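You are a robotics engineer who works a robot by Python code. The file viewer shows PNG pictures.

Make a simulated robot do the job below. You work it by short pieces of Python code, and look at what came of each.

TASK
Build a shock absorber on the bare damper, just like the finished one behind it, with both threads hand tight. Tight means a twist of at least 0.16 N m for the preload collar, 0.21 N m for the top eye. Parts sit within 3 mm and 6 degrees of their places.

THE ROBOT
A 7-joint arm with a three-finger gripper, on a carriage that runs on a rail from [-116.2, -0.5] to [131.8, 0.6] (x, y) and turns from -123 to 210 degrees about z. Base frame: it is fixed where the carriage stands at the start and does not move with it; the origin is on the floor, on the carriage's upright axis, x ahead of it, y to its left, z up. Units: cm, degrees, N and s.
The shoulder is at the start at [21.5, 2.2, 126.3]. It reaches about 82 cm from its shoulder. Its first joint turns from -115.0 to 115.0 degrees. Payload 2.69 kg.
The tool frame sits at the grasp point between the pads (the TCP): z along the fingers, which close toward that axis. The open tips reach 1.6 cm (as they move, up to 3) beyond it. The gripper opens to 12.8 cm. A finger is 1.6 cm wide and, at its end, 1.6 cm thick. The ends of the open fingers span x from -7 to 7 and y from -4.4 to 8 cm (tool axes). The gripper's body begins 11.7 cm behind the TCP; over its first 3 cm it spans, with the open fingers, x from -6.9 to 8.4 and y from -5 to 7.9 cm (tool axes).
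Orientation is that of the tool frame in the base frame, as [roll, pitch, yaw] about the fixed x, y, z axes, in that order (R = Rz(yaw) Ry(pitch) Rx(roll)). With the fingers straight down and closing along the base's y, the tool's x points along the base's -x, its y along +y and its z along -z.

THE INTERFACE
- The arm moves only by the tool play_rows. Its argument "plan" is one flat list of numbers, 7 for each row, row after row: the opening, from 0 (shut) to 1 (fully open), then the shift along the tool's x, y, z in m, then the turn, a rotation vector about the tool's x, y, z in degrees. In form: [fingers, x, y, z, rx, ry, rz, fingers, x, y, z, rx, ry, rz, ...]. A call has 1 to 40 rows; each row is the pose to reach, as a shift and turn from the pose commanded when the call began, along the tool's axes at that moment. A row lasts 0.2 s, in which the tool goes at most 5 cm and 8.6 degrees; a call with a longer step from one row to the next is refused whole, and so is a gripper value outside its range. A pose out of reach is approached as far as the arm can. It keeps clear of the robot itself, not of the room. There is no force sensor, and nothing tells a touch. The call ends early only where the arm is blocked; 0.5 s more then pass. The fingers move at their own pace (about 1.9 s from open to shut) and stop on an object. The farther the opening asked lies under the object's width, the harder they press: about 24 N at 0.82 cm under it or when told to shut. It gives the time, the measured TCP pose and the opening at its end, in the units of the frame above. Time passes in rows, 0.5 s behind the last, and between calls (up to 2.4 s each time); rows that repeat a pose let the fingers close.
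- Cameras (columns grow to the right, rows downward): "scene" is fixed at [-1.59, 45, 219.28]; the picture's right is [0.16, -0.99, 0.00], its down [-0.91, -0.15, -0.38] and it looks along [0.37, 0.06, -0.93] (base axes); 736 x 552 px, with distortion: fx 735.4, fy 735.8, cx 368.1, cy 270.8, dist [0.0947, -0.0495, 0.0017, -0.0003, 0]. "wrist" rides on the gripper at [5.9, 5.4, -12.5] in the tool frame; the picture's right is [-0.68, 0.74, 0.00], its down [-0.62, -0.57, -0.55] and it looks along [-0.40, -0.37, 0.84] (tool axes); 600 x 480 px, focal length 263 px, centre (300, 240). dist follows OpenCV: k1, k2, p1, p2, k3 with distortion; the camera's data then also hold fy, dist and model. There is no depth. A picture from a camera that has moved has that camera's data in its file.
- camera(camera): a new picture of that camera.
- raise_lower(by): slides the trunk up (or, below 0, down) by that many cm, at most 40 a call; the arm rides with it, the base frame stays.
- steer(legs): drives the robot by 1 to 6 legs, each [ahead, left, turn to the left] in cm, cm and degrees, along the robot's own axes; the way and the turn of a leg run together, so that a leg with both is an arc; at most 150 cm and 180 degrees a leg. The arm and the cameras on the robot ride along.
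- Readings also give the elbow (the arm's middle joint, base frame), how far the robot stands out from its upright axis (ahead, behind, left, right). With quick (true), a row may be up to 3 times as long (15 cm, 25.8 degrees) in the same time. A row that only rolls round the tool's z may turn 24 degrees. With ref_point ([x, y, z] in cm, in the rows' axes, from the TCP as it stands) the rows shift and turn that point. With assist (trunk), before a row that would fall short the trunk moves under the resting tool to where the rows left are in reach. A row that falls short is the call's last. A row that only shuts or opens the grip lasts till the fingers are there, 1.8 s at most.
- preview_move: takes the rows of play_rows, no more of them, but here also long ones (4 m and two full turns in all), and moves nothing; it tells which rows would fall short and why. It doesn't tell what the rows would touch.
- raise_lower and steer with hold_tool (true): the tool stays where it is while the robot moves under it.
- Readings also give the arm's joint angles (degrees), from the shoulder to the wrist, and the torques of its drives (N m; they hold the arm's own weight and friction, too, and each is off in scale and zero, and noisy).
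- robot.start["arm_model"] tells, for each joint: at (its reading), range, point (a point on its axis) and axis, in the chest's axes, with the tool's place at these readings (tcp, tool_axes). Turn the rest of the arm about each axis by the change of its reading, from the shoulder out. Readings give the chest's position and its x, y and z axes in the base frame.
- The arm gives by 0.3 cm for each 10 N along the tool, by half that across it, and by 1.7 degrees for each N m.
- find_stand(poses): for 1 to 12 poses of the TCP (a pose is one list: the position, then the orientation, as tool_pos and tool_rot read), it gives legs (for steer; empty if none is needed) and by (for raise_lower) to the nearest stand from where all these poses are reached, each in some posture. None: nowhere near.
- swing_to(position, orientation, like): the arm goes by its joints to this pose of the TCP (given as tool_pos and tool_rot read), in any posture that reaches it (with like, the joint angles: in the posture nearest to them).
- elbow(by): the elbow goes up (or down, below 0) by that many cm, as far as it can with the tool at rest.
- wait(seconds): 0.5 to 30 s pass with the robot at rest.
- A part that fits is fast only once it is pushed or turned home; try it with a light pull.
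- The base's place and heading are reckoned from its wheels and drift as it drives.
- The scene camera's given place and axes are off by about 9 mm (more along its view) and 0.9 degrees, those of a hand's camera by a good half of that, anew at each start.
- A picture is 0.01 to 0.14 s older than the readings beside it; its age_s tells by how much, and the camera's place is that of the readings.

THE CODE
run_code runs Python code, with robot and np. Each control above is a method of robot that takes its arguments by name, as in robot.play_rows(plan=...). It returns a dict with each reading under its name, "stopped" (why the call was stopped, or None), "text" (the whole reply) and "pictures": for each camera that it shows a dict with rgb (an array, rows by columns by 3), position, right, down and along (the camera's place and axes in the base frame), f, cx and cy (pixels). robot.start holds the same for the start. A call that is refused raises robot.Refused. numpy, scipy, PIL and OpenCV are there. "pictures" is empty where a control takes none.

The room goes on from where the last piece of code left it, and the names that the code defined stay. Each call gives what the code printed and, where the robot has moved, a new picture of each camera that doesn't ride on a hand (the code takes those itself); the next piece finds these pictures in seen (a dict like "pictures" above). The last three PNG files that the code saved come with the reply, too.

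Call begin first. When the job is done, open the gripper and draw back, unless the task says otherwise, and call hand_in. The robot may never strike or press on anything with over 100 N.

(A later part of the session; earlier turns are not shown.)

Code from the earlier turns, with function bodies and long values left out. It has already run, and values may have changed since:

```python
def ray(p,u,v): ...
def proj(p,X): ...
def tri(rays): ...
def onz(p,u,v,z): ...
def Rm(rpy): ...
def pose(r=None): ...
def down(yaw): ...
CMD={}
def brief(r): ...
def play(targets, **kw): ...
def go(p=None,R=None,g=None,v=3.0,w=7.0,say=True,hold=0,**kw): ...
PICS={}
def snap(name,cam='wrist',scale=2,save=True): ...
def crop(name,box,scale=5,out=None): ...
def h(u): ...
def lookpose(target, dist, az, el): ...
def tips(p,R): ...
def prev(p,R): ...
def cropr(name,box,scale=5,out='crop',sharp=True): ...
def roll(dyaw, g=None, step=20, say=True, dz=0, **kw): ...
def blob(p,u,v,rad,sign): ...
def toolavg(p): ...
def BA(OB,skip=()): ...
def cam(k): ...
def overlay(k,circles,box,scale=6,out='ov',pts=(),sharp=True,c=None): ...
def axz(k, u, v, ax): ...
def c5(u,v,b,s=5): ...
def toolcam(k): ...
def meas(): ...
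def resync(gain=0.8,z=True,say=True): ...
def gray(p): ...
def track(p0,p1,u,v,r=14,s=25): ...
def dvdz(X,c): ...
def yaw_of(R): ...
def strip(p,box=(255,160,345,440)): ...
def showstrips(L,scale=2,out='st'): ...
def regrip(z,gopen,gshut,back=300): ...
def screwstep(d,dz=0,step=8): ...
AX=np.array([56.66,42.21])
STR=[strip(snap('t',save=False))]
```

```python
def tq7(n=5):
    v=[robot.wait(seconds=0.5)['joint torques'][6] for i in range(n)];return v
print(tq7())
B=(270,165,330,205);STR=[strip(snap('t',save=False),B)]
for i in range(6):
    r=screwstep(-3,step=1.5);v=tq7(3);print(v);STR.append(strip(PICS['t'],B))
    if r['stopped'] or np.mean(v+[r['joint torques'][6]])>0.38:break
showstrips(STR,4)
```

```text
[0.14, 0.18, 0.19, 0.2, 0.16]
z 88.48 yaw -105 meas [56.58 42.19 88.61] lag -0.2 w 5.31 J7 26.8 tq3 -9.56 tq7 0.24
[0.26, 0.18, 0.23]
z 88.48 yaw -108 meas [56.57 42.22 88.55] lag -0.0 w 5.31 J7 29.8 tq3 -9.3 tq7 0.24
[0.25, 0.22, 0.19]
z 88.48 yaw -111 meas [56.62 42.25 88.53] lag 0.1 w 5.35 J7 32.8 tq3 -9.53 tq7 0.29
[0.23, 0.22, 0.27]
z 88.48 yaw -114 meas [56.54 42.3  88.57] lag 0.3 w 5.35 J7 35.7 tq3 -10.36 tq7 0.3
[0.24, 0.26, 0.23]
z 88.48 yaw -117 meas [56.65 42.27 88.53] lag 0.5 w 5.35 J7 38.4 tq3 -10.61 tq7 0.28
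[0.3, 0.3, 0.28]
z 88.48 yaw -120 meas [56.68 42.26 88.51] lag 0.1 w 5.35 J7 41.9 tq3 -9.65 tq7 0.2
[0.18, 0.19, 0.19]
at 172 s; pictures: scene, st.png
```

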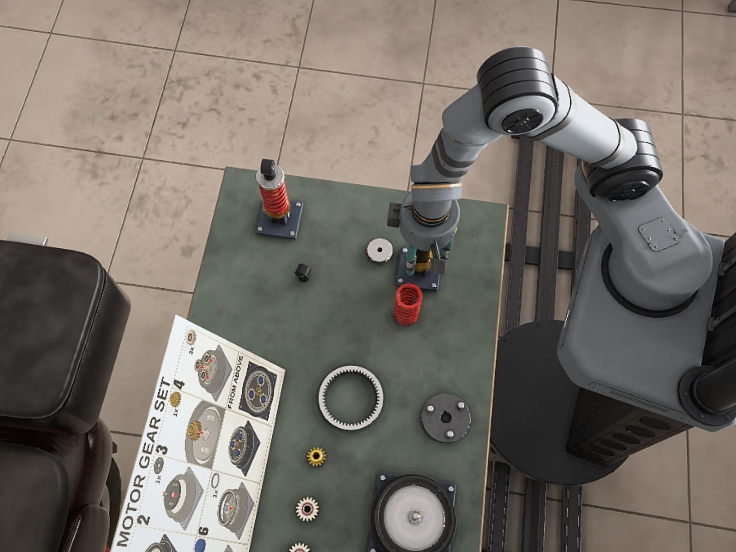

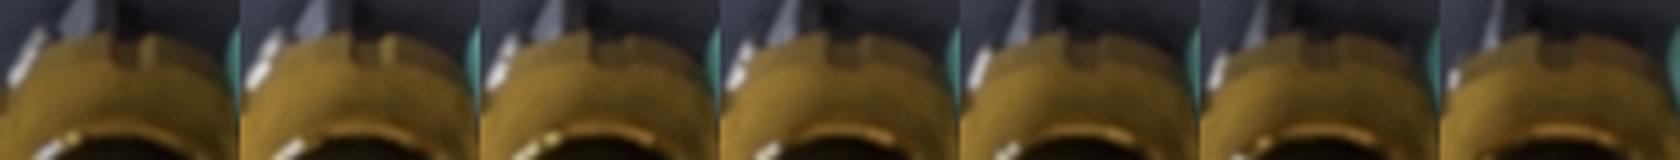

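```python
go(g=0.3,hold=2);print(tq7(3))
B=(262,165,338,215);STR=[strip(snap('t',save=False),B)]
for i in range(6):
    r=screwstep(-3,step=1.5);v=tq7(3);print(v);STR.append(strip(PICS['t'],B))
    if r['stopped'] or np.mean(v+[r['joint torques'][6]])>0.38:break
showstrips(STR,3)
```

```text
t 172.5 pos [56.63, 42.38, 88.49] rot [-179.9, 0.3, -119.8] w 5.35 stop None
   q [46.5, -72.2, 37.5, 130.5, -4.7, 13.7, 42.2] tq [0.71, 0.11, -10.37, -2.07, 0.05, 0.15, 0.04]
[0.06, 0.01, 0.04]
z 88.48 yaw -123 meas [56.58 42.29 88.55] lag 0.3 w 5.35 J7 44.9 tq3 -10.52 tq7 0.33
[0.26, 0.32, 0.23]
z 88.48 yaw -126 meas [56.62 42.27 88.56] lag 0.7 w 5.35 J7 47.2 tq3 -10.4 tq7 0.41
[0.38, 0.36, 0.41]
at 178 s; pictures: scene, st.png
```

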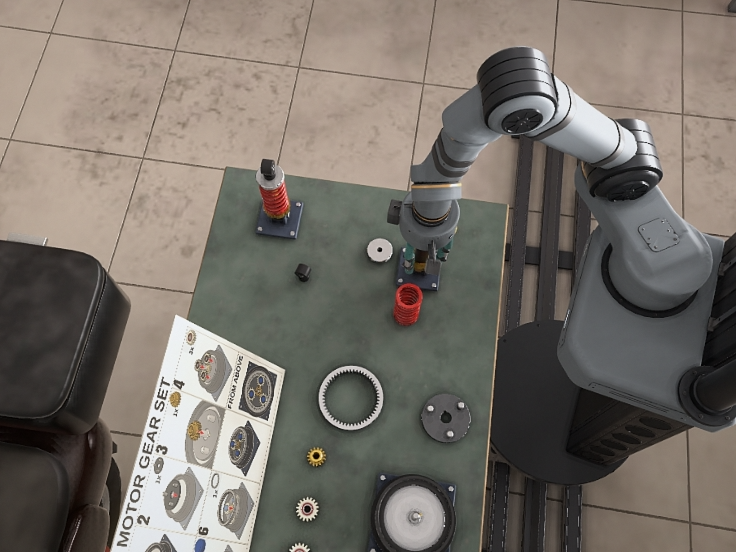

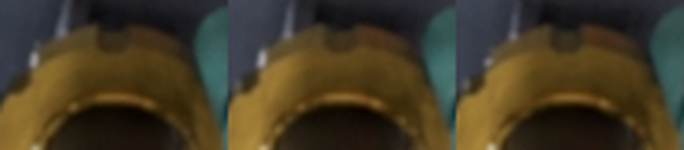

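```python
go(g=0.53,hold=2);snap('g0')
go([*AX,93],v=1.0,say=False);go([*AX,105],v=2.5)
roll(156);resync(0.6)
BX=np.array([66.58,37.02])
go([*BX,105],down(30),g=0.4)
print(prev([*BX,83],down(30)))
```

```text
t 179.3 pos [56.67, 42.37, 88.48] rot [-179.9, 0.2, -126.1] w 6.72 stop None
   q [46.5, -72.0, 37.5, 130.5, -4.3, 13.8, 47.9] tq [0.57, 0.33, -10.48, -2.09, 0.03, 0.09, 0.06]
t 182.2 pos [56.61, 42.22, 105.1] rot [180.0, 0.2, -126.1] w 6.72 stop None
   q [40.9, -65.2, 7.5, 124.2, -15.1, 56.2, 34.7] tq [0.09, 0.37, -7.24, -5.1, -0.02, 0.18, 0.01]
t 184.3 pos [56.58, 42.31, 104.86] rot [-179.8, -0.1, 30.3] w 6.72 stop None
   q [47.6, -73.3, 10.6, 119.7, -15.5, 57.7, -121.0] tq [1.12, -0.21, -8.3, -4.82, 0.09, 0.07, 0.04]
err [-0.04  0.02 -0.07] [0.18 0.06 0.06]
t 185.5 pos [66.67, 36.84, 105.01] rot [-180.0, -0.2, 29.9] w 5.16 stop None
   q [60.2, -68.6, 5.3, 126.9, -15.0, 55.7, -137.1] tq [0.27, -0.25, -6.75, -5.19, -0.06, 0.22, 0.07]
every row is in reach
at 185 s; pictures: scene, g0.png
```

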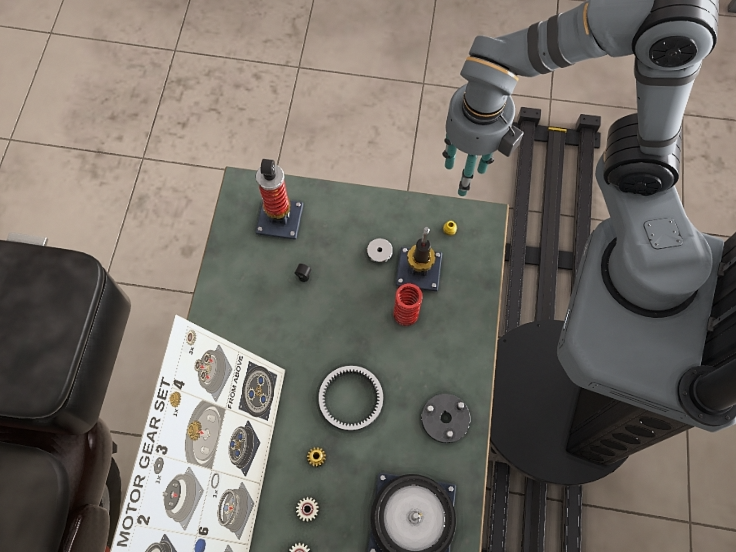

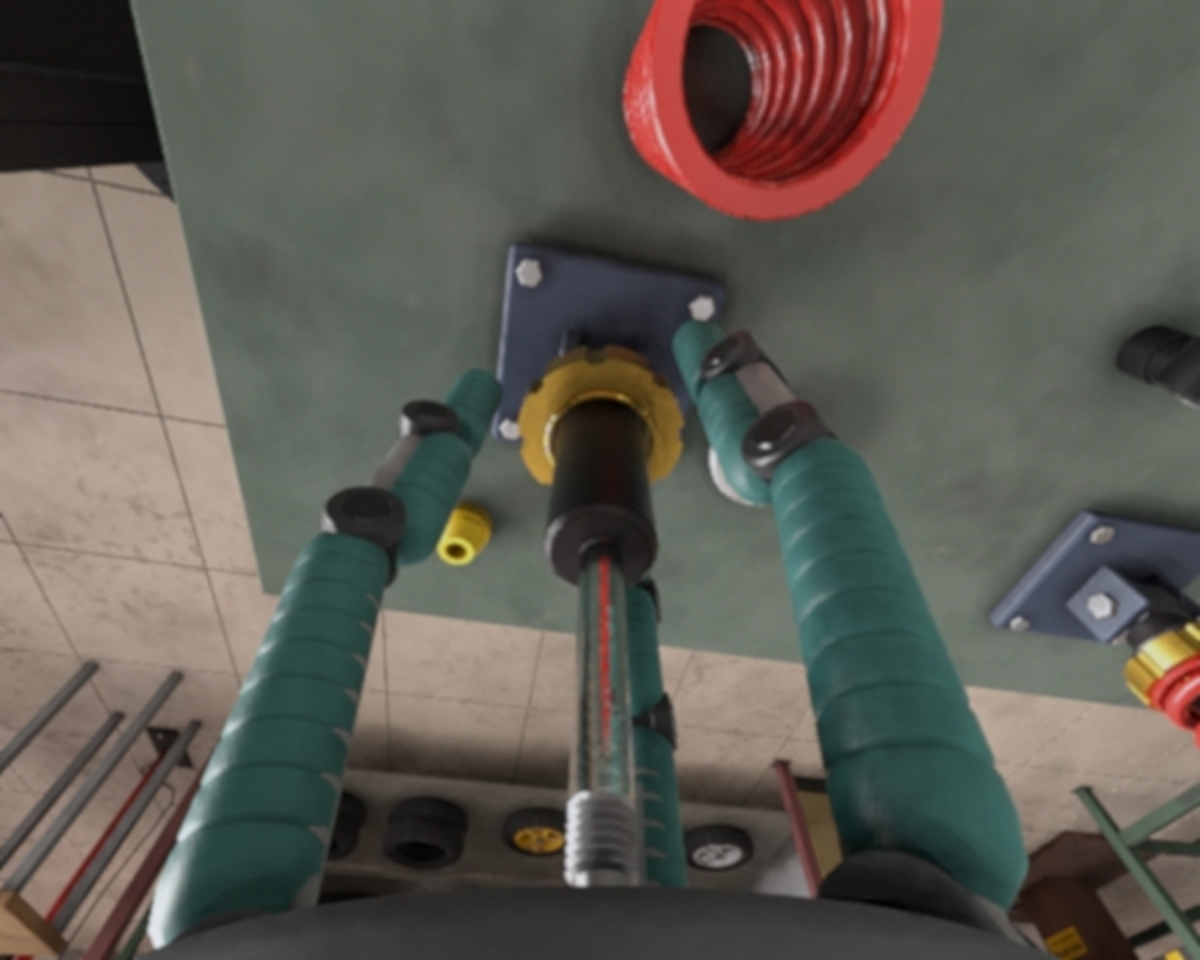

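```python
go([*BX,95],down(30),v=2.5,say=False);resync(0.6);go([*BX,87],down(30),v=2,hold=1);snap('h1');resync(0.6)
overlay('h1',[(*BX,82.3,.9),(*BX,82.3,.55),(*BX,79.9,1.38),(*BX,81.2,1.38)],(260,150,340,230),10,'ov1')
```

```text
err [ 0.02 -0.17 -0.01] [-0.11 -0.47 -0.21]
t 188.0 pos [66.5, 36.96, 86.91] rot [-179.8, 0.1, 29.9] w 5.16 stop None
   q [65.6, -74.8, 39.3, 133.6, -0.3, 8.0, -125.3] tq [0.86, 0.02, -10.59, -1.39, -0.04, 0.03, 0.1]
err [-0.13 -0.05 -0.04] [ 0.08  0.15 -0.14]
at 188 s; pictures: scene, h1.png, ov1.png
```

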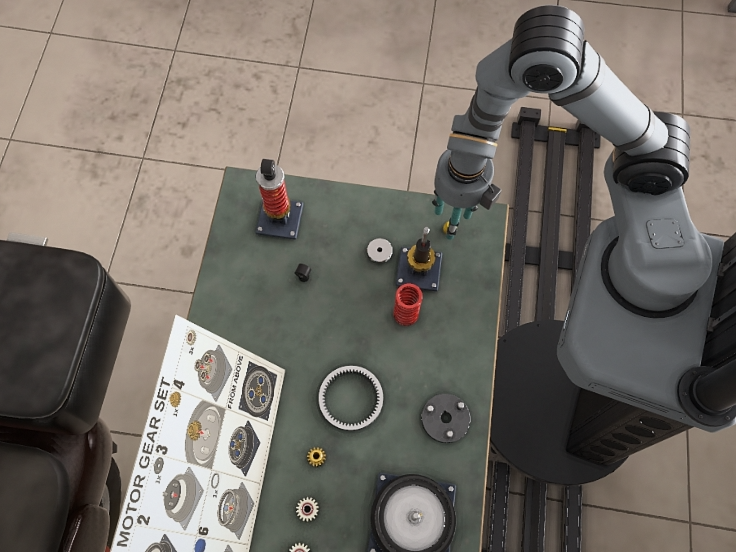

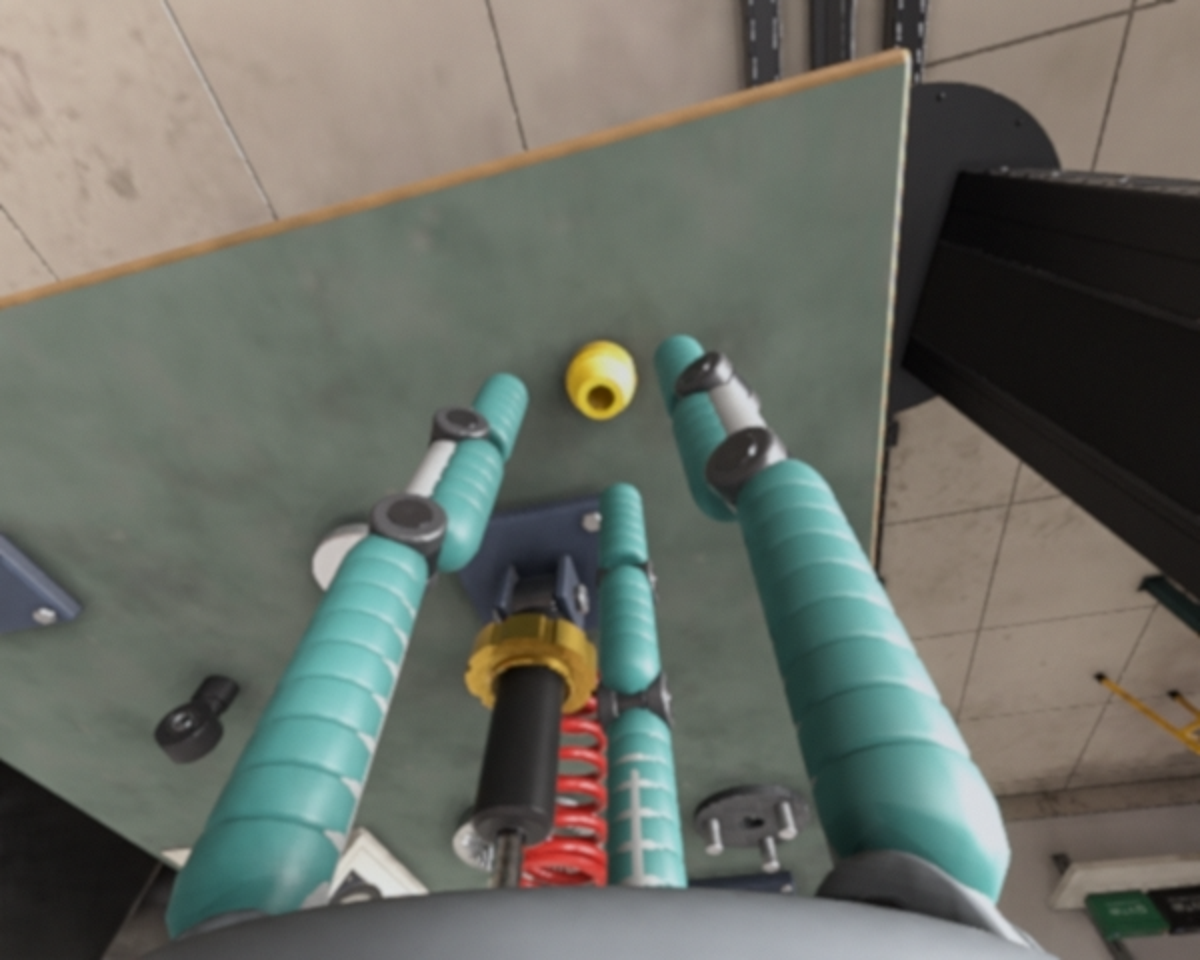

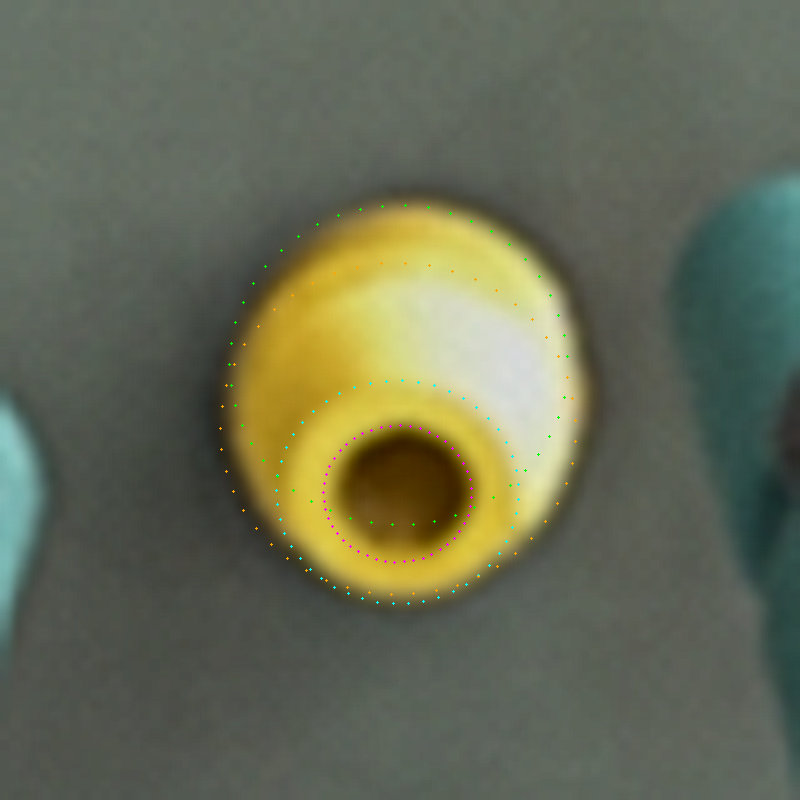

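```python
BX=np.array([66.58,36.97])
go([*BX,84.5],down(30),g=0.32,v=1.5,hold=1,say=False);resync(0.6)
go([*BX,83.05],down(30),v=0.7,hold=1);resync(0)
go(g=0.2,hold=2);go(g=0.14,hold=2);snap('h2',save=False)
go([*BX,86],v=1);snap('h3')
overlay('h3',[(0,0,3.15-2.4,.9),(0,0,3.15-2.4,.55),(0,0,3.15,1.38),(0,0,2.0,1.38)],(260,180,340,260),10,'ov1',c=toolcam('h3'))
```

```text
err [ 0.04 -0.03  0.07] [ 0.21  0.23 -0.15]
t 190.1 pos [66.67, 37.14, 83.09] rot [179.8, 0.2, 30.0] w 4.04 stop None
   q [65.3, -74.4, 44.9, 132.3, 0.6, 3.6, -124.2] tq [0.78, -0.02, -10.63, -1.08, 0.02, 0.04, 0.04]
err [0.02 0.07 0.12] [-0.34  0.1  -0.06]
t 191.3 pos [66.67, 37.16, 83.08] rot [179.8, 0.2, 30.0] w 2.7 stop None
   q [65.3, -74.4, 44.9, 132.2, 0.6, 3.6, -124.2] tq [0.7, 0.27, -10.88, -1.09, 0.01, 0.12, 0.04]
t 192.5 pos [66.67, 37.16, 83.07] rot [179.8, 0.2, 30.0] w 2.66 stop None
   q [65.3, -74.4, 44.9, 132.2, 0.6, 3.6, -124.2] tq [0.57, 0.21, -10.61, -1.0, 0.01, 0.11, 0.03]
t 193.6 pos [66.68, 36.9, 85.95] rot [179.8, 0.2, 30.0] w 2.66 stop None
   q [64.3, -73.2, 38.5, 134.1, -1.7, 8.9, -124.8] tq [-0.01, 0.53, -9.99, -1.89, 0.02, 0.2, 0.02]
at 194 s; pictures: scene, h3.png, ov1.png
```

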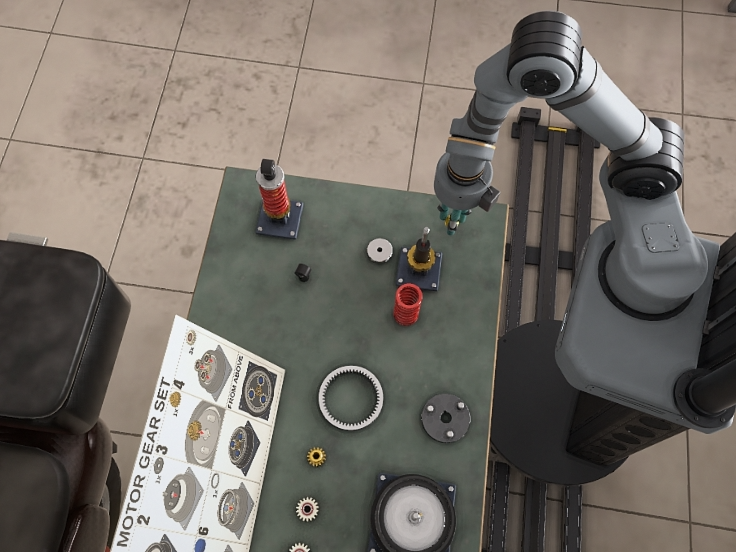

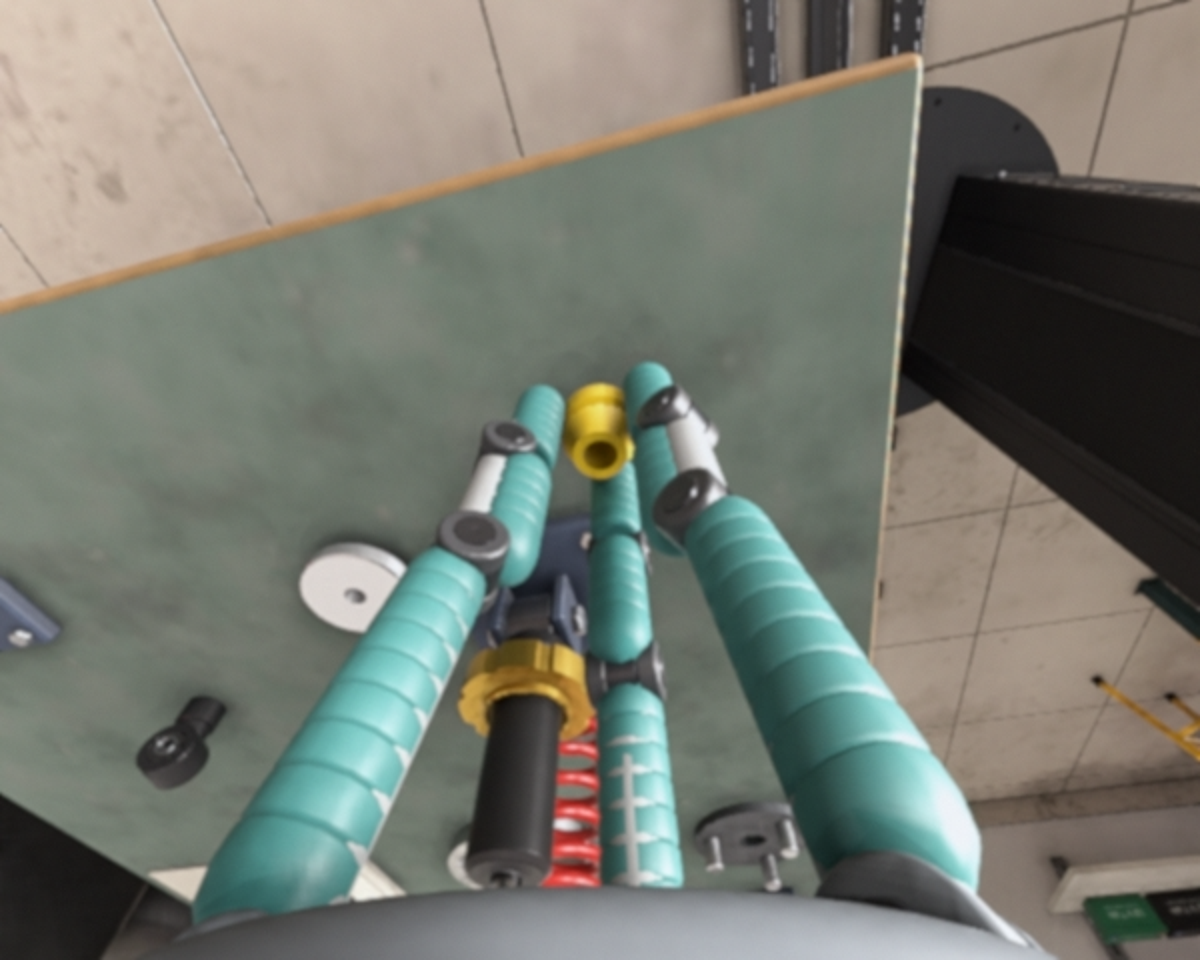

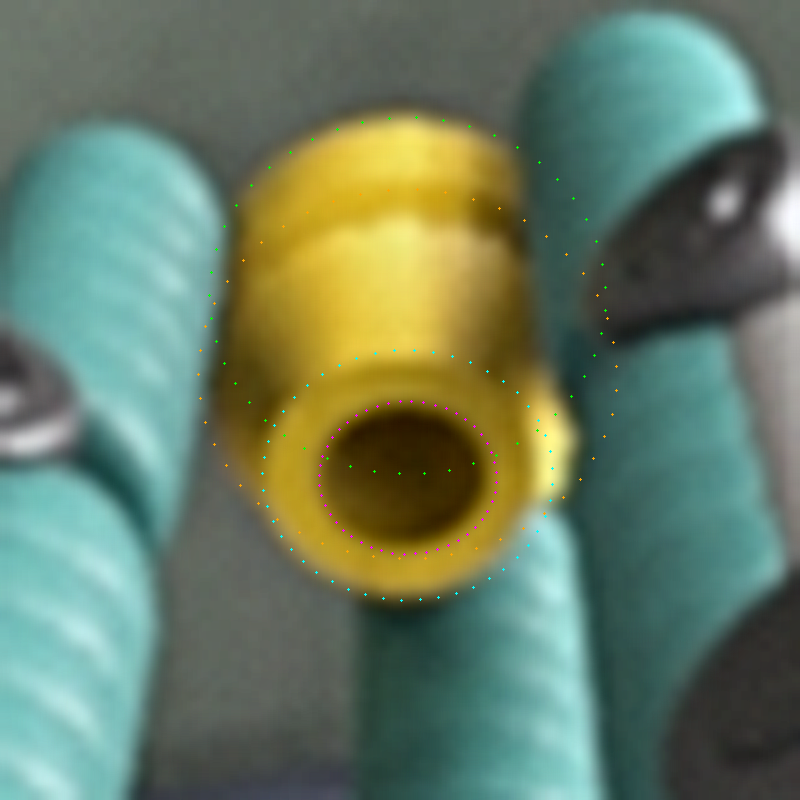

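```python
AX=np.array([56.65,42.19])
go([*BX,107]);go([*AX,107],down(0),hold=1);resync(0.7);go([*AX,106.5],down(0),hold=1);snap('i1',save=False);resync(0.5)
def axis_in_tool(k,L,box,scale,out):
    # circles about the tool's axis at world heights
    t,R=toolavg(PICS[k]);return overlay(k,[(0,0,t[2]-z,r) for z,r in L],box,scale,out,c=toolcam(k))
axis_in_tool('i1',[(99.05,.38),(98.7,.5),(92.2,1.3),(86.85,2.68)],(260,120,340,210),10,'ov1')
go([*AX,103],down(0),v=1,hold=1);snap('i2',save=False);resync(0.5)
axis_in_tool('i2',[(99.05,.38),(98.7,.5),(92.2,1.3),(86.85,2.68)],(260,120,340,210),10,'ov2')
```

```text
t 195.5 pos [66.83, 37.18, 106.92] rot [179.8, 0.2, 30.0] w 2.69 stop None
   q [57.2, -64.2, 1.2, 122.3, -18.1, 66.6, -142.0] tq [0.21, 0.45, -6.3, -5.34, -0.1, 0.21, 0.07]
t 197.0 pos [56.81, 42.32, 107.14] rot [179.8, 0.1, -0.1] w 2.69 stop None
   q [40.8, -64.4, 4.6, 117.8, -18.4, 67.8, -95.9] tq [0.62, -0.22, -7.18, -5.04, 0.13, 0.03, -0.01]
err [0.18 0.03 0.16] [-0.22  0.14 -0.13]
t 197.6 pos [56.66, 42.33, 106.41] rot [179.7, 0.0, 0.0] w 2.65 stop None
   q [40.8, -64.7, 5.2, 118.7, -17.9, 66.0, -95.1] tq [1.15, 0.12, -7.51, -5.34, 0.08, 0.27, -0.04]
err [-0.01  0.1  -0.03] [-0.33  0.08  0.  ]
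t 199.0 pos [56.58, 42.32, 102.89] rot [-179.8, 0.1, 0.0] w 2.65 stop None
   q [41.6, -65.9, 8.8, 123.8, -14.5, 55.0, -91.3] tq [0.81, 0.08, -8.07, -4.57, 0.02, 0.16, -0.01]
err [-0.09  0.1  -0.06] [0.13 0.19 0.02]
at 199 s; pictures: scene, ov1.png, ov2.png
```

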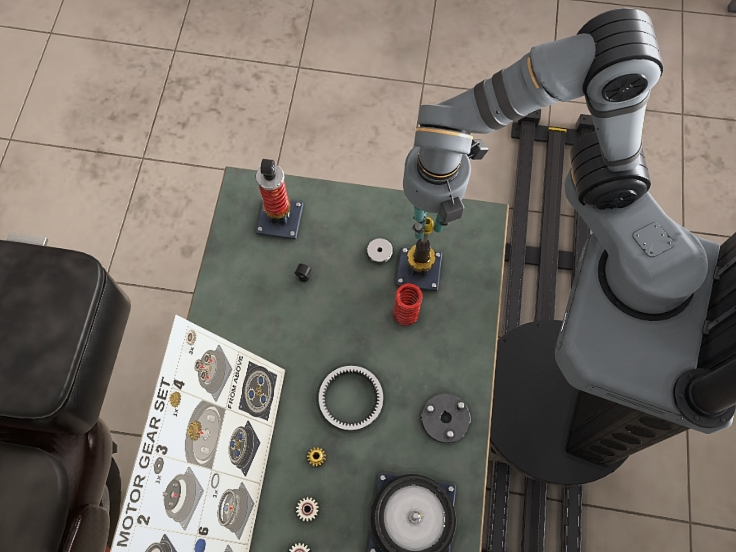

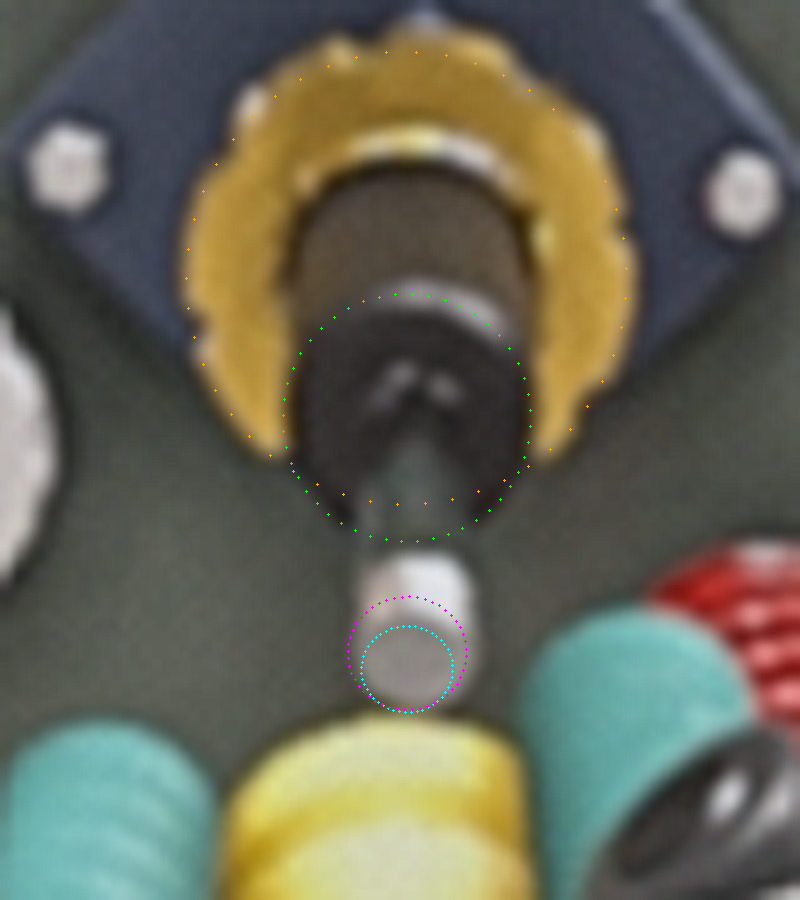

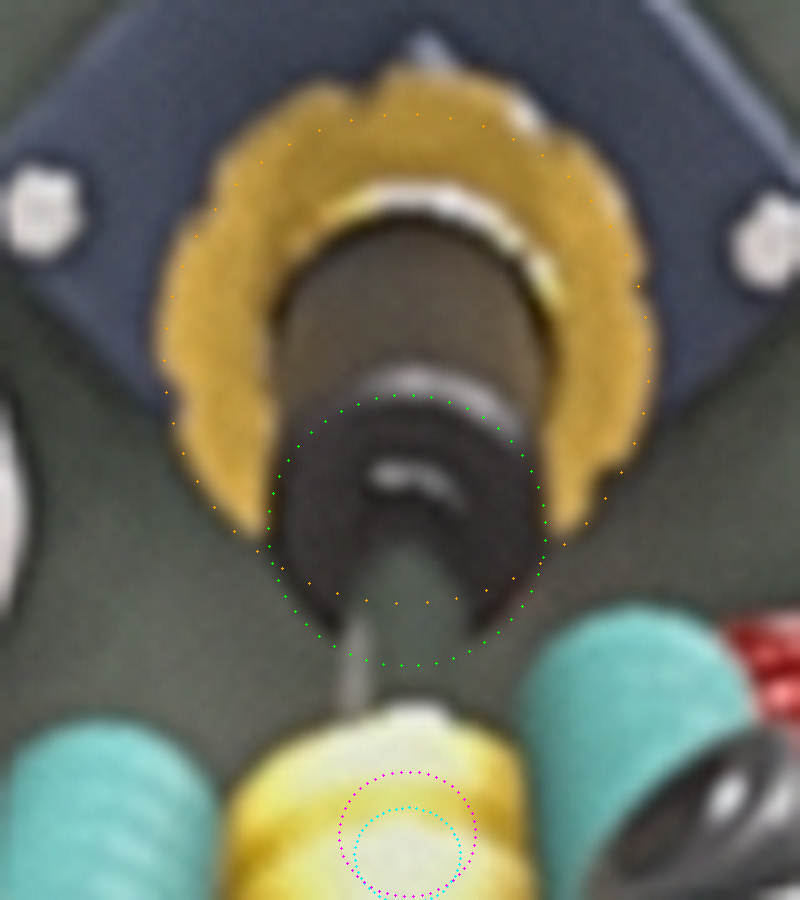

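```python
def descend(xy,zs,yaw,thr=0.22,v=0.4,gain=0.3):
    out=[]
    for z in zs:
        r=go([*xy,z],down(yaw),v=v,hold=1,say=False);p=snap('t',save=False);t,R=toolavg(p)
        print('z %.2f meas'%z,t.round(2),'dz %.2f'%(t[2]-z),'w',r['grip_width'],'tq',r['joint torques'][2:6])
        if r['stopped'] or t[2]-z>thr: print('contact');return False
        CMD['p'][:2]+=gain*(t-CMD['p'])[:2]
    return True
ok=descend(AX,[102.7,102.45,102.2,101.95,101.7,101.4,101.1,100.7,100.2,99.6],0)
snap('i3')
```

```text
z 102.70 meas [ 56.71  42.31 102.72] dz 0.02 w 2.65 tq [-7.43, -4.4, 0.05, 0.05]
z 102.45 meas [ 56.61  42.26 102.37] dz -0.08 w 2.65 tq [-7.73, -4.78, 0.01, 0.18]
z 102.20 meas [ 56.67  42.27 102.19] dz -0.01 w 2.65 tq [-7.46, -4.37, 0.09, 0.03]
z 101.95 meas [ 56.74  42.15 101.95] dz -0.00 w 2.65 tq [-7.61, -5.09, 0.08, 0.05]
z 101.70 meas [ 56.55  42.24 101.66] dz -0.04 w 2.65 tq [-8.16, -4.31, -0.05, 0.06]
z 101.40 meas [ 56.63  42.19 101.25] dz -0.15 w 2.65 tq [-8.33, -4.31, 0.04, 0.11]
z 101.10 meas [ 56.71  42.2  101.07] dz -0.03 w 2.65 tq [-8.34, -4.5, 0.05, 0.09]
z 100.70 meas [ 56.61  42.17 100.66] dz -0.04 w 2.65 tq [-8.24, -4.23, -0.01, 0.02]
z 100.20 meas [ 56.57  42.09 100.13] dz -0.07 w 2.65 tq [-8.42, -4.23, 0.01, 0.09]
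z 99.60 meas [56.69 42.26 99.57] dz -0.03 w 2.65 tq [-8.47, -3.74, -0.01, 0.08]
at 205 s; pictures: scene, i3.png
```

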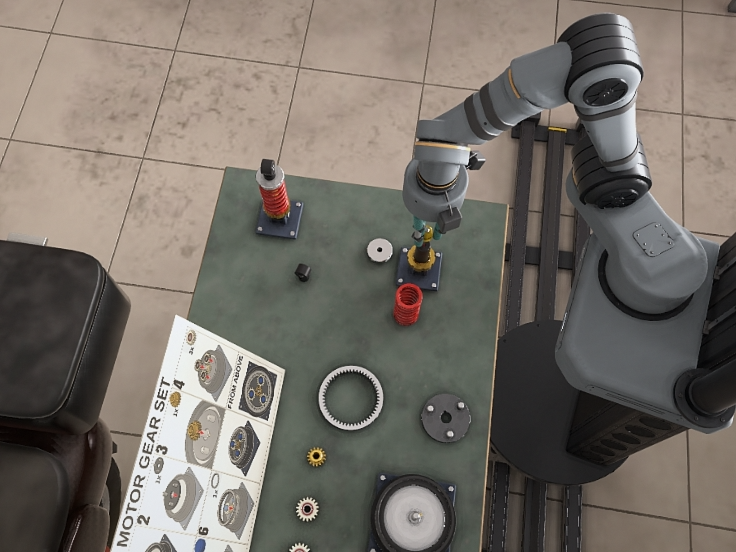

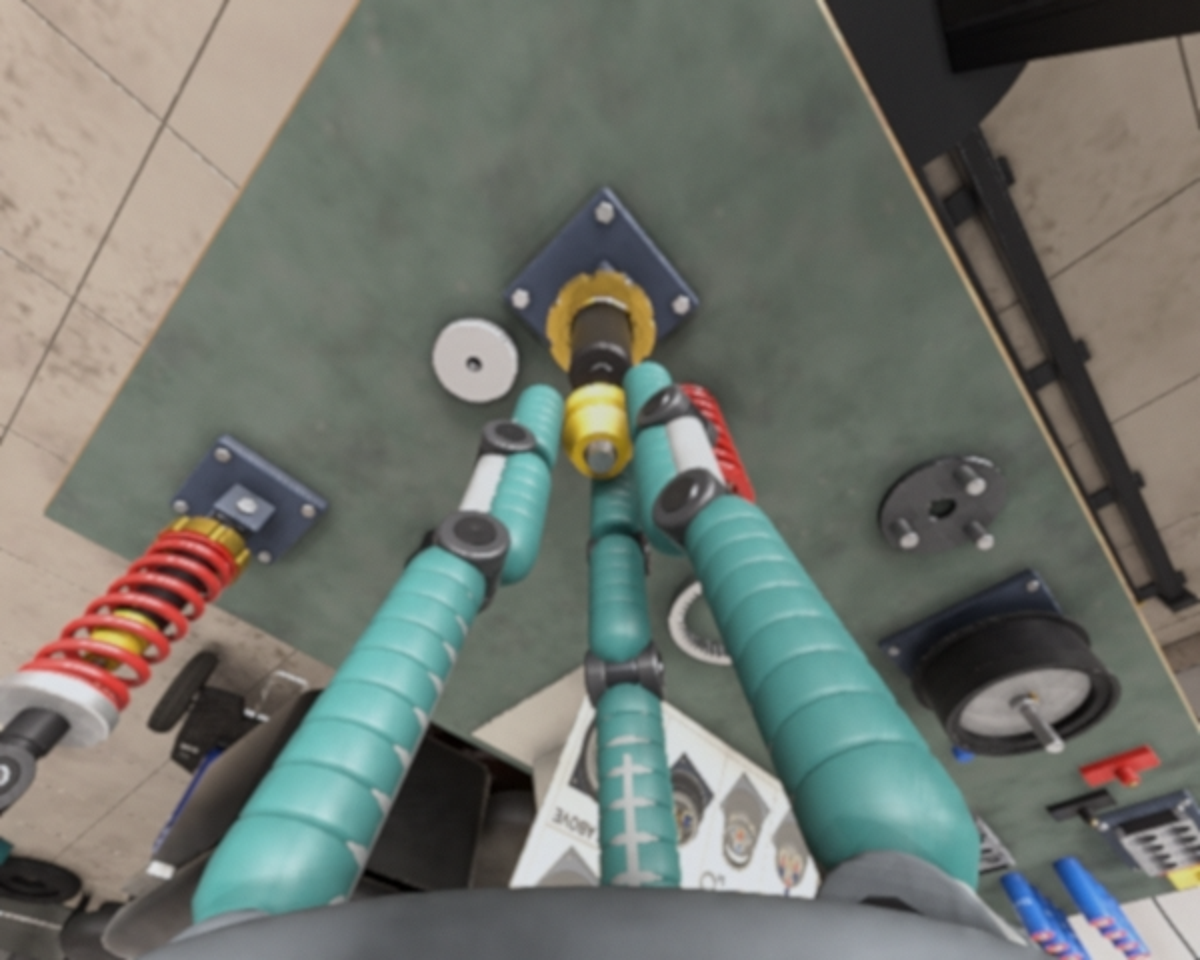

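```python
ok=descend(AX,[98.6,97.6,96.6,95.9,95.6,95.4,95.2,95.0,94.8],0,thr=0.2)
snap('i4')
```

```text
z 98.60 meas [56.7  42.2  98.53] dz -0.07 w 2.65 tq [-8.28, -3.77, 0.07, 0.06]
z 97.60 meas [56.63 42.08 97.47] dz -0.13 w 2.65 tq [-8.58, -3.74, 0.07, 0.05]
z 96.60 meas [56.67 42.2  96.56] dz -0.04 w 2.65 tq [-8.6, -3.69, 0.05, -0.04]
z 95.90 meas [56.6  42.26 95.85] dz -0.05 w 2.65 tq [-9.48, -3.47, 0.11, 0.1]
z 95.60 meas [56.63 42.18 95.58] dz -0.02 w 2.65 tq [-8.83, -3.38, 0.04, 0.01]
z 95.40 meas [56.63 42.15 95.61] dz 0.21 w 2.65 tq [-7.51, -2.69, 0.12, 0.22]
contact
at 210 s; pictures: scene, i4.png
```

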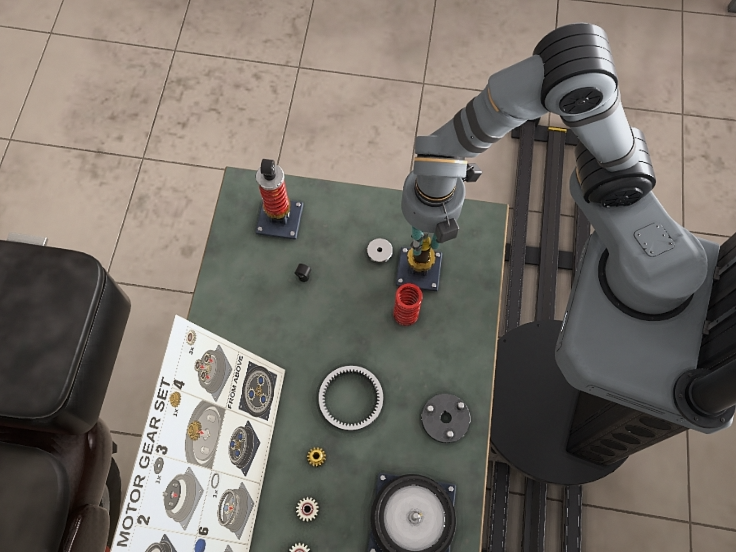

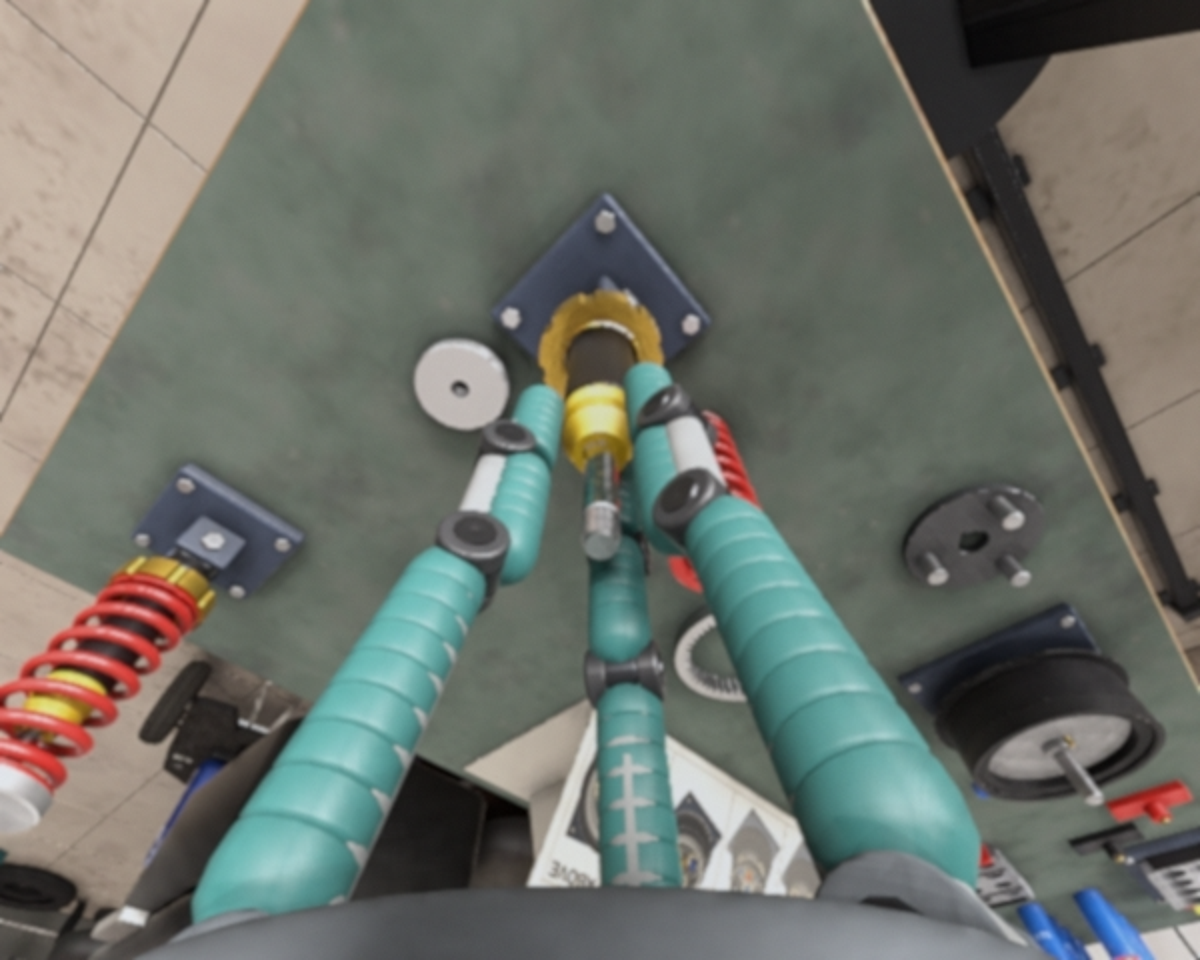

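```python
descend(AX,[95.2],0,thr=1)
go([*AX,95.55],say=False);go(g=0.33,hold=1);go([*AX,100],v=1,say=False);go([*AX,105]);snap('j0',save=False)
SX,res=tri([ray(cam(k),*h(u)) for k,u in dict(b1=(738,106),b2=(741,408),b3=(419,174),d1=(401,260)).items()]);print(SX,res)
SX=SX[:2]
go([*SX,105],down(-100),g=0.6);resync(0.7);go([*SX,98],down(-100),hold=1);snap('j1');resync(0.6)
overlay('j1',[(*SX,90.1,2.48),(*SX,90.1,1.8),(*SX,79.9,2.48)],(255,115,345,215),9,'ov1')
```

```text
z 95.20 meas [56.63 42.14 95.61] dz 0.41 w 2.65 tq [-5.11, -2.11, 0.24, -0.04]
t 211.5 pos [56.64, 42.21, 95.56] rot [179.9, -0.4, -0.1] w 4.27 stop None
   q [44.4, -69.6, 20.4, 129.1, -9.6, 35.6, -84.4] tq [0.44, 0.24, -8.88, -3.48, -0.01, 0.15, 0.0]
t 213.8 pos [56.62, 42.34, 105.02] rot [-180.0, -0.3, -0.1] w 4.27 stop None
   q [41.2, -65.8, 6.3, 120.9, -16.9, 61.8, -92.9] tq [0.02, 0.61, -7.22, -5.46, -0.09, 0.12, 0.05]
[46.69927051 43.58608647 90.17532097] [np.float64(0.2502674561640111), np.float64(0.113753149168176), np.float64(0.08047552579859264), np.float64(0.08654921753700626)]
t 217.2 pos [46.69, 43.63, 104.87] rot [-179.8, -0.2, -100.3] w 7.7 stop None
   q [26.1, -65.0, 8.7, 118.4, -16.8, 62.3, 21.4] tq [1.19, 0.03, -8.29, -4.85, 0.09, 0.03, -0.01]
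err [-0.1   0.02 -0.06] [-0.22 -0.12 -0.28]
t 218.4 pos [46.92, 43.66, 97.91] rot [-179.9, 0.1, -100.0] w 7.7 stop None
   q [27.8, -67.1, 17.4, 126.2, -11.2, 42.2, 27.7] tq [0.92, -0.02, -9.01, -4.07, -0.07, 0.04, 0.04]
err [ 0.18 -0.   -0.07] [ 0.16 -0.12 -0.03]
at 218 s; pictures: scene, j1.png, ov1.png
```

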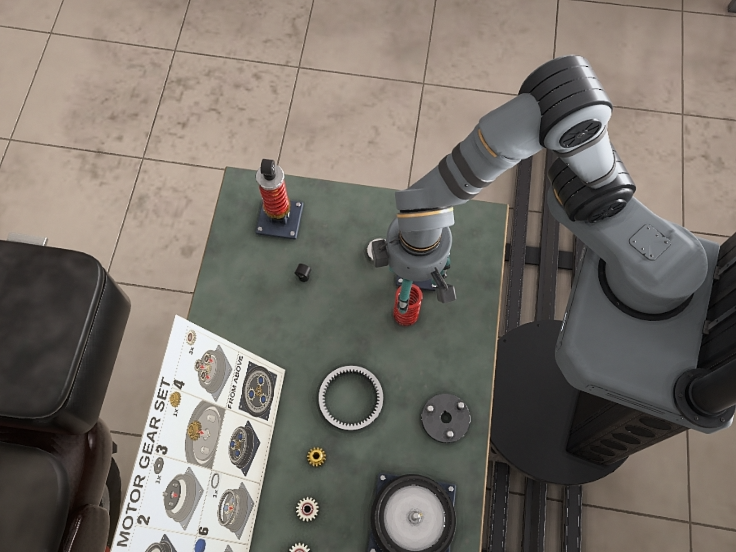

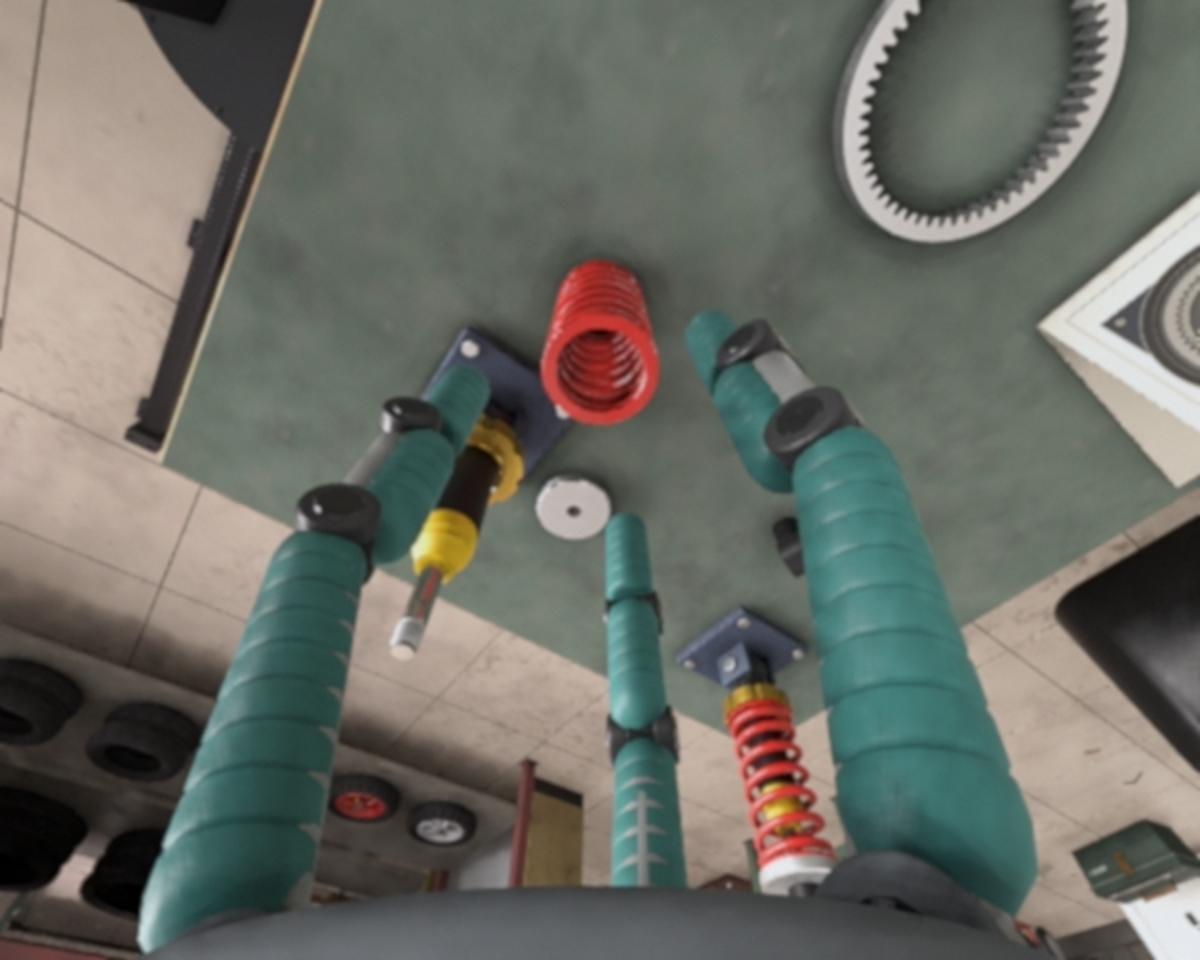

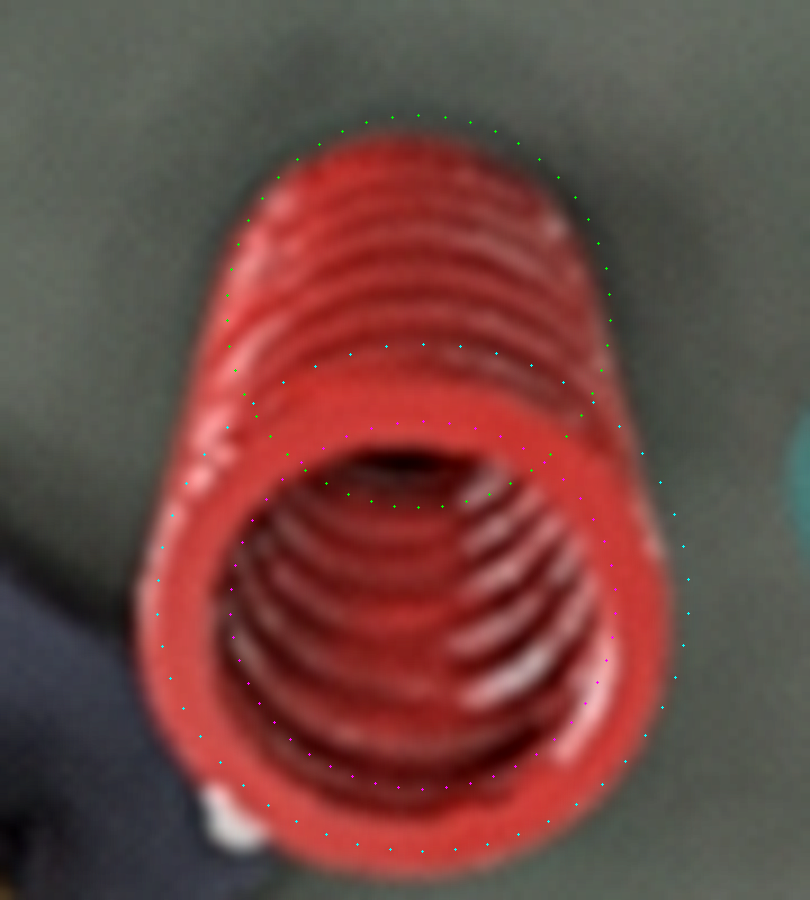

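```python
q=onz(cam('j1'),*c5(405,622,(255,115),9),90.15);print(q)
SX=q[:2]
go([*SX,94.2],down(-100),g=0.53,v=1.5,hold=1);snap('j2',save=False);resync(0.6)
overlay('j2',[(*SX,90.15,2.48),(*SX,90.15,1.8),(*SX,79.9,2.48)],(250,130,350,250),8,'ov1')
```

```text
[46.85116816 43.48914262 90.15      ]
t 219.4 pos [46.83, 43.52, 94.19] rot [-179.9, 0.1, -100.0] w 6.73 stop None
   q [28.6, -68.1, 23.7, 128.5, -8.6, 32.2, 30.8] tq [0.99, 0.52, -9.03, -3.94, 0.09, -0.01, 0.0]
err [-0.04 -0.01 -0.01] [ 0.18 -0.06 -0.05]
at 219 s; pictures: scene, ov1.png
```

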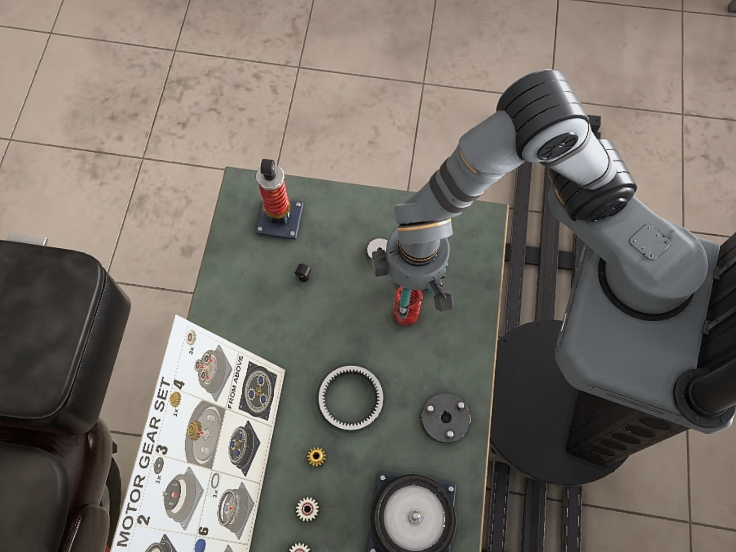

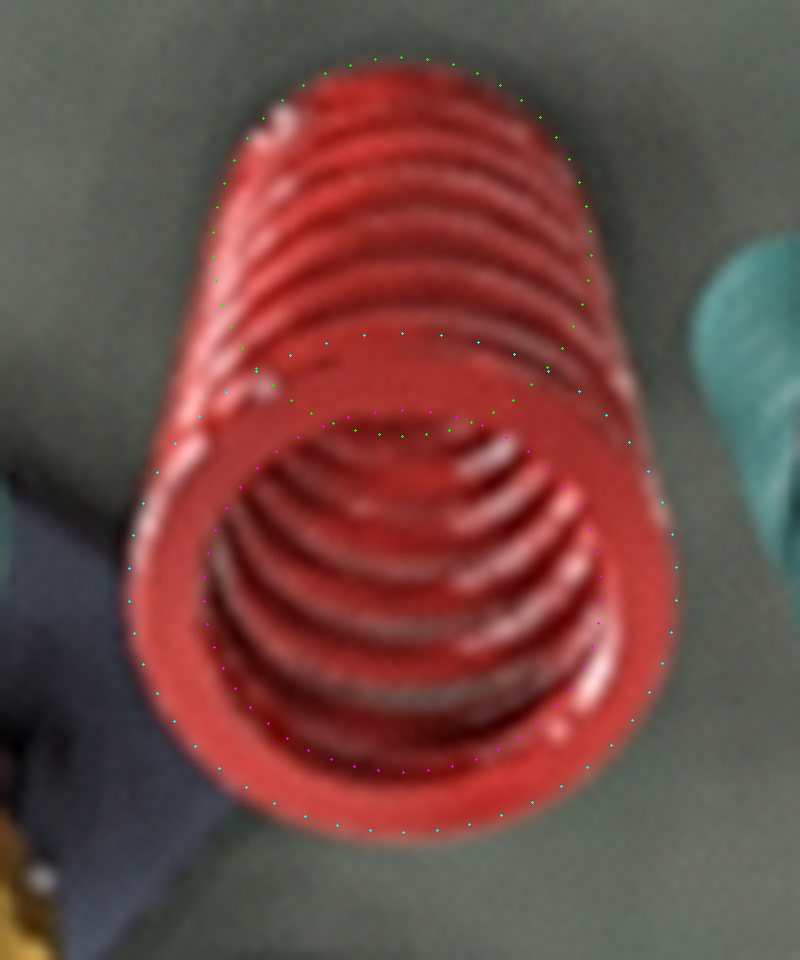

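```python
SX=SX+[0.06,0.04]
go([*SX,90.3],down(-100),v=1,hold=1);resync(0)
go(g=0.40,hold=1);go(g=0.375,hold=1);go(g=0.3,hold=2);snap('j3',save=False)
go([*SX,93],v=0.8);go([*SX,112]);snap('j4')
overlay('j4',[(0,0,0.15,2.48),(0,0,0.15,1.85),(0,0,10.4,2.48)],(245,140,355,290),7,'ov1',c=toolcam('j4'))
```

```text
t 220.6 pos [46.87, 43.58, 90.34] rot [-179.9, 0.1, -100.0] w 6.73 stop None
   q [29.5, -69.0, 31.0, 129.3, -6.2, 22.6, 33.4] tq [1.1, -0.26, -9.94, -2.44, 0.09, 0.05, 0.06]
err [-0.07  0.    0.02] [ 0.14 -0.08 -0.01]
t 221.6 pos [46.91, 43.56, 90.34] rot [-179.9, 0.1, -100.0] w 5.07 stop None
   q [29.5, -69.0, 31.0, 129.4, -6.2, 22.6, 33.3] tq [0.07, 0.28, -9.97, -2.6, -0.04, 0.11, 0.04]
t 222.2 pos [46.9, 43.58, 90.34] rot [-179.9, 0.1, -99.9] w 4.89 stop None
   q [29.5, -69.0, 31.0, 129.3, -6.2, 22.6, 33.3] tq [0.63, 0.13, -9.98, -2.67, 0.08, 0.26, 0.01]
t 223.4 pos [46.9, 43.58, 90.34] rot [-179.9, 0.0, -100.0] w 4.89 stop None
   q [29.5, -68.9, 31.0, 129.3, -6.2, 22.7, 33.2] tq [0.35, 0.22, -10.16, -2.76, 0.01, 0.13, 0.0]
t 224.7 pos [46.97, 43.57, 92.98] rot [-179.9, 0.1, -99.9] w 4.89 stop None
   q [28.7, -67.9, 25.8, 129.1, -7.7, 29.0, 31.3] tq [0.49, 0.28, -10.13, -3.64, 0.02, 0.02, 0.04]
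t 226.4 pos [46.88, 43.48, 111.96] rot [-179.9, 0.1, -100.0] w 4.89 stop None
   q [22.2, -59.9, 1.2, 109.5, -23.7, 82.1, 13.3] tq [1.0, 0.55, -7.69, -6.45, -0.02, 0.18, 0.0]
at 226 s; pictures: scene, j4.png, ov1.png
```

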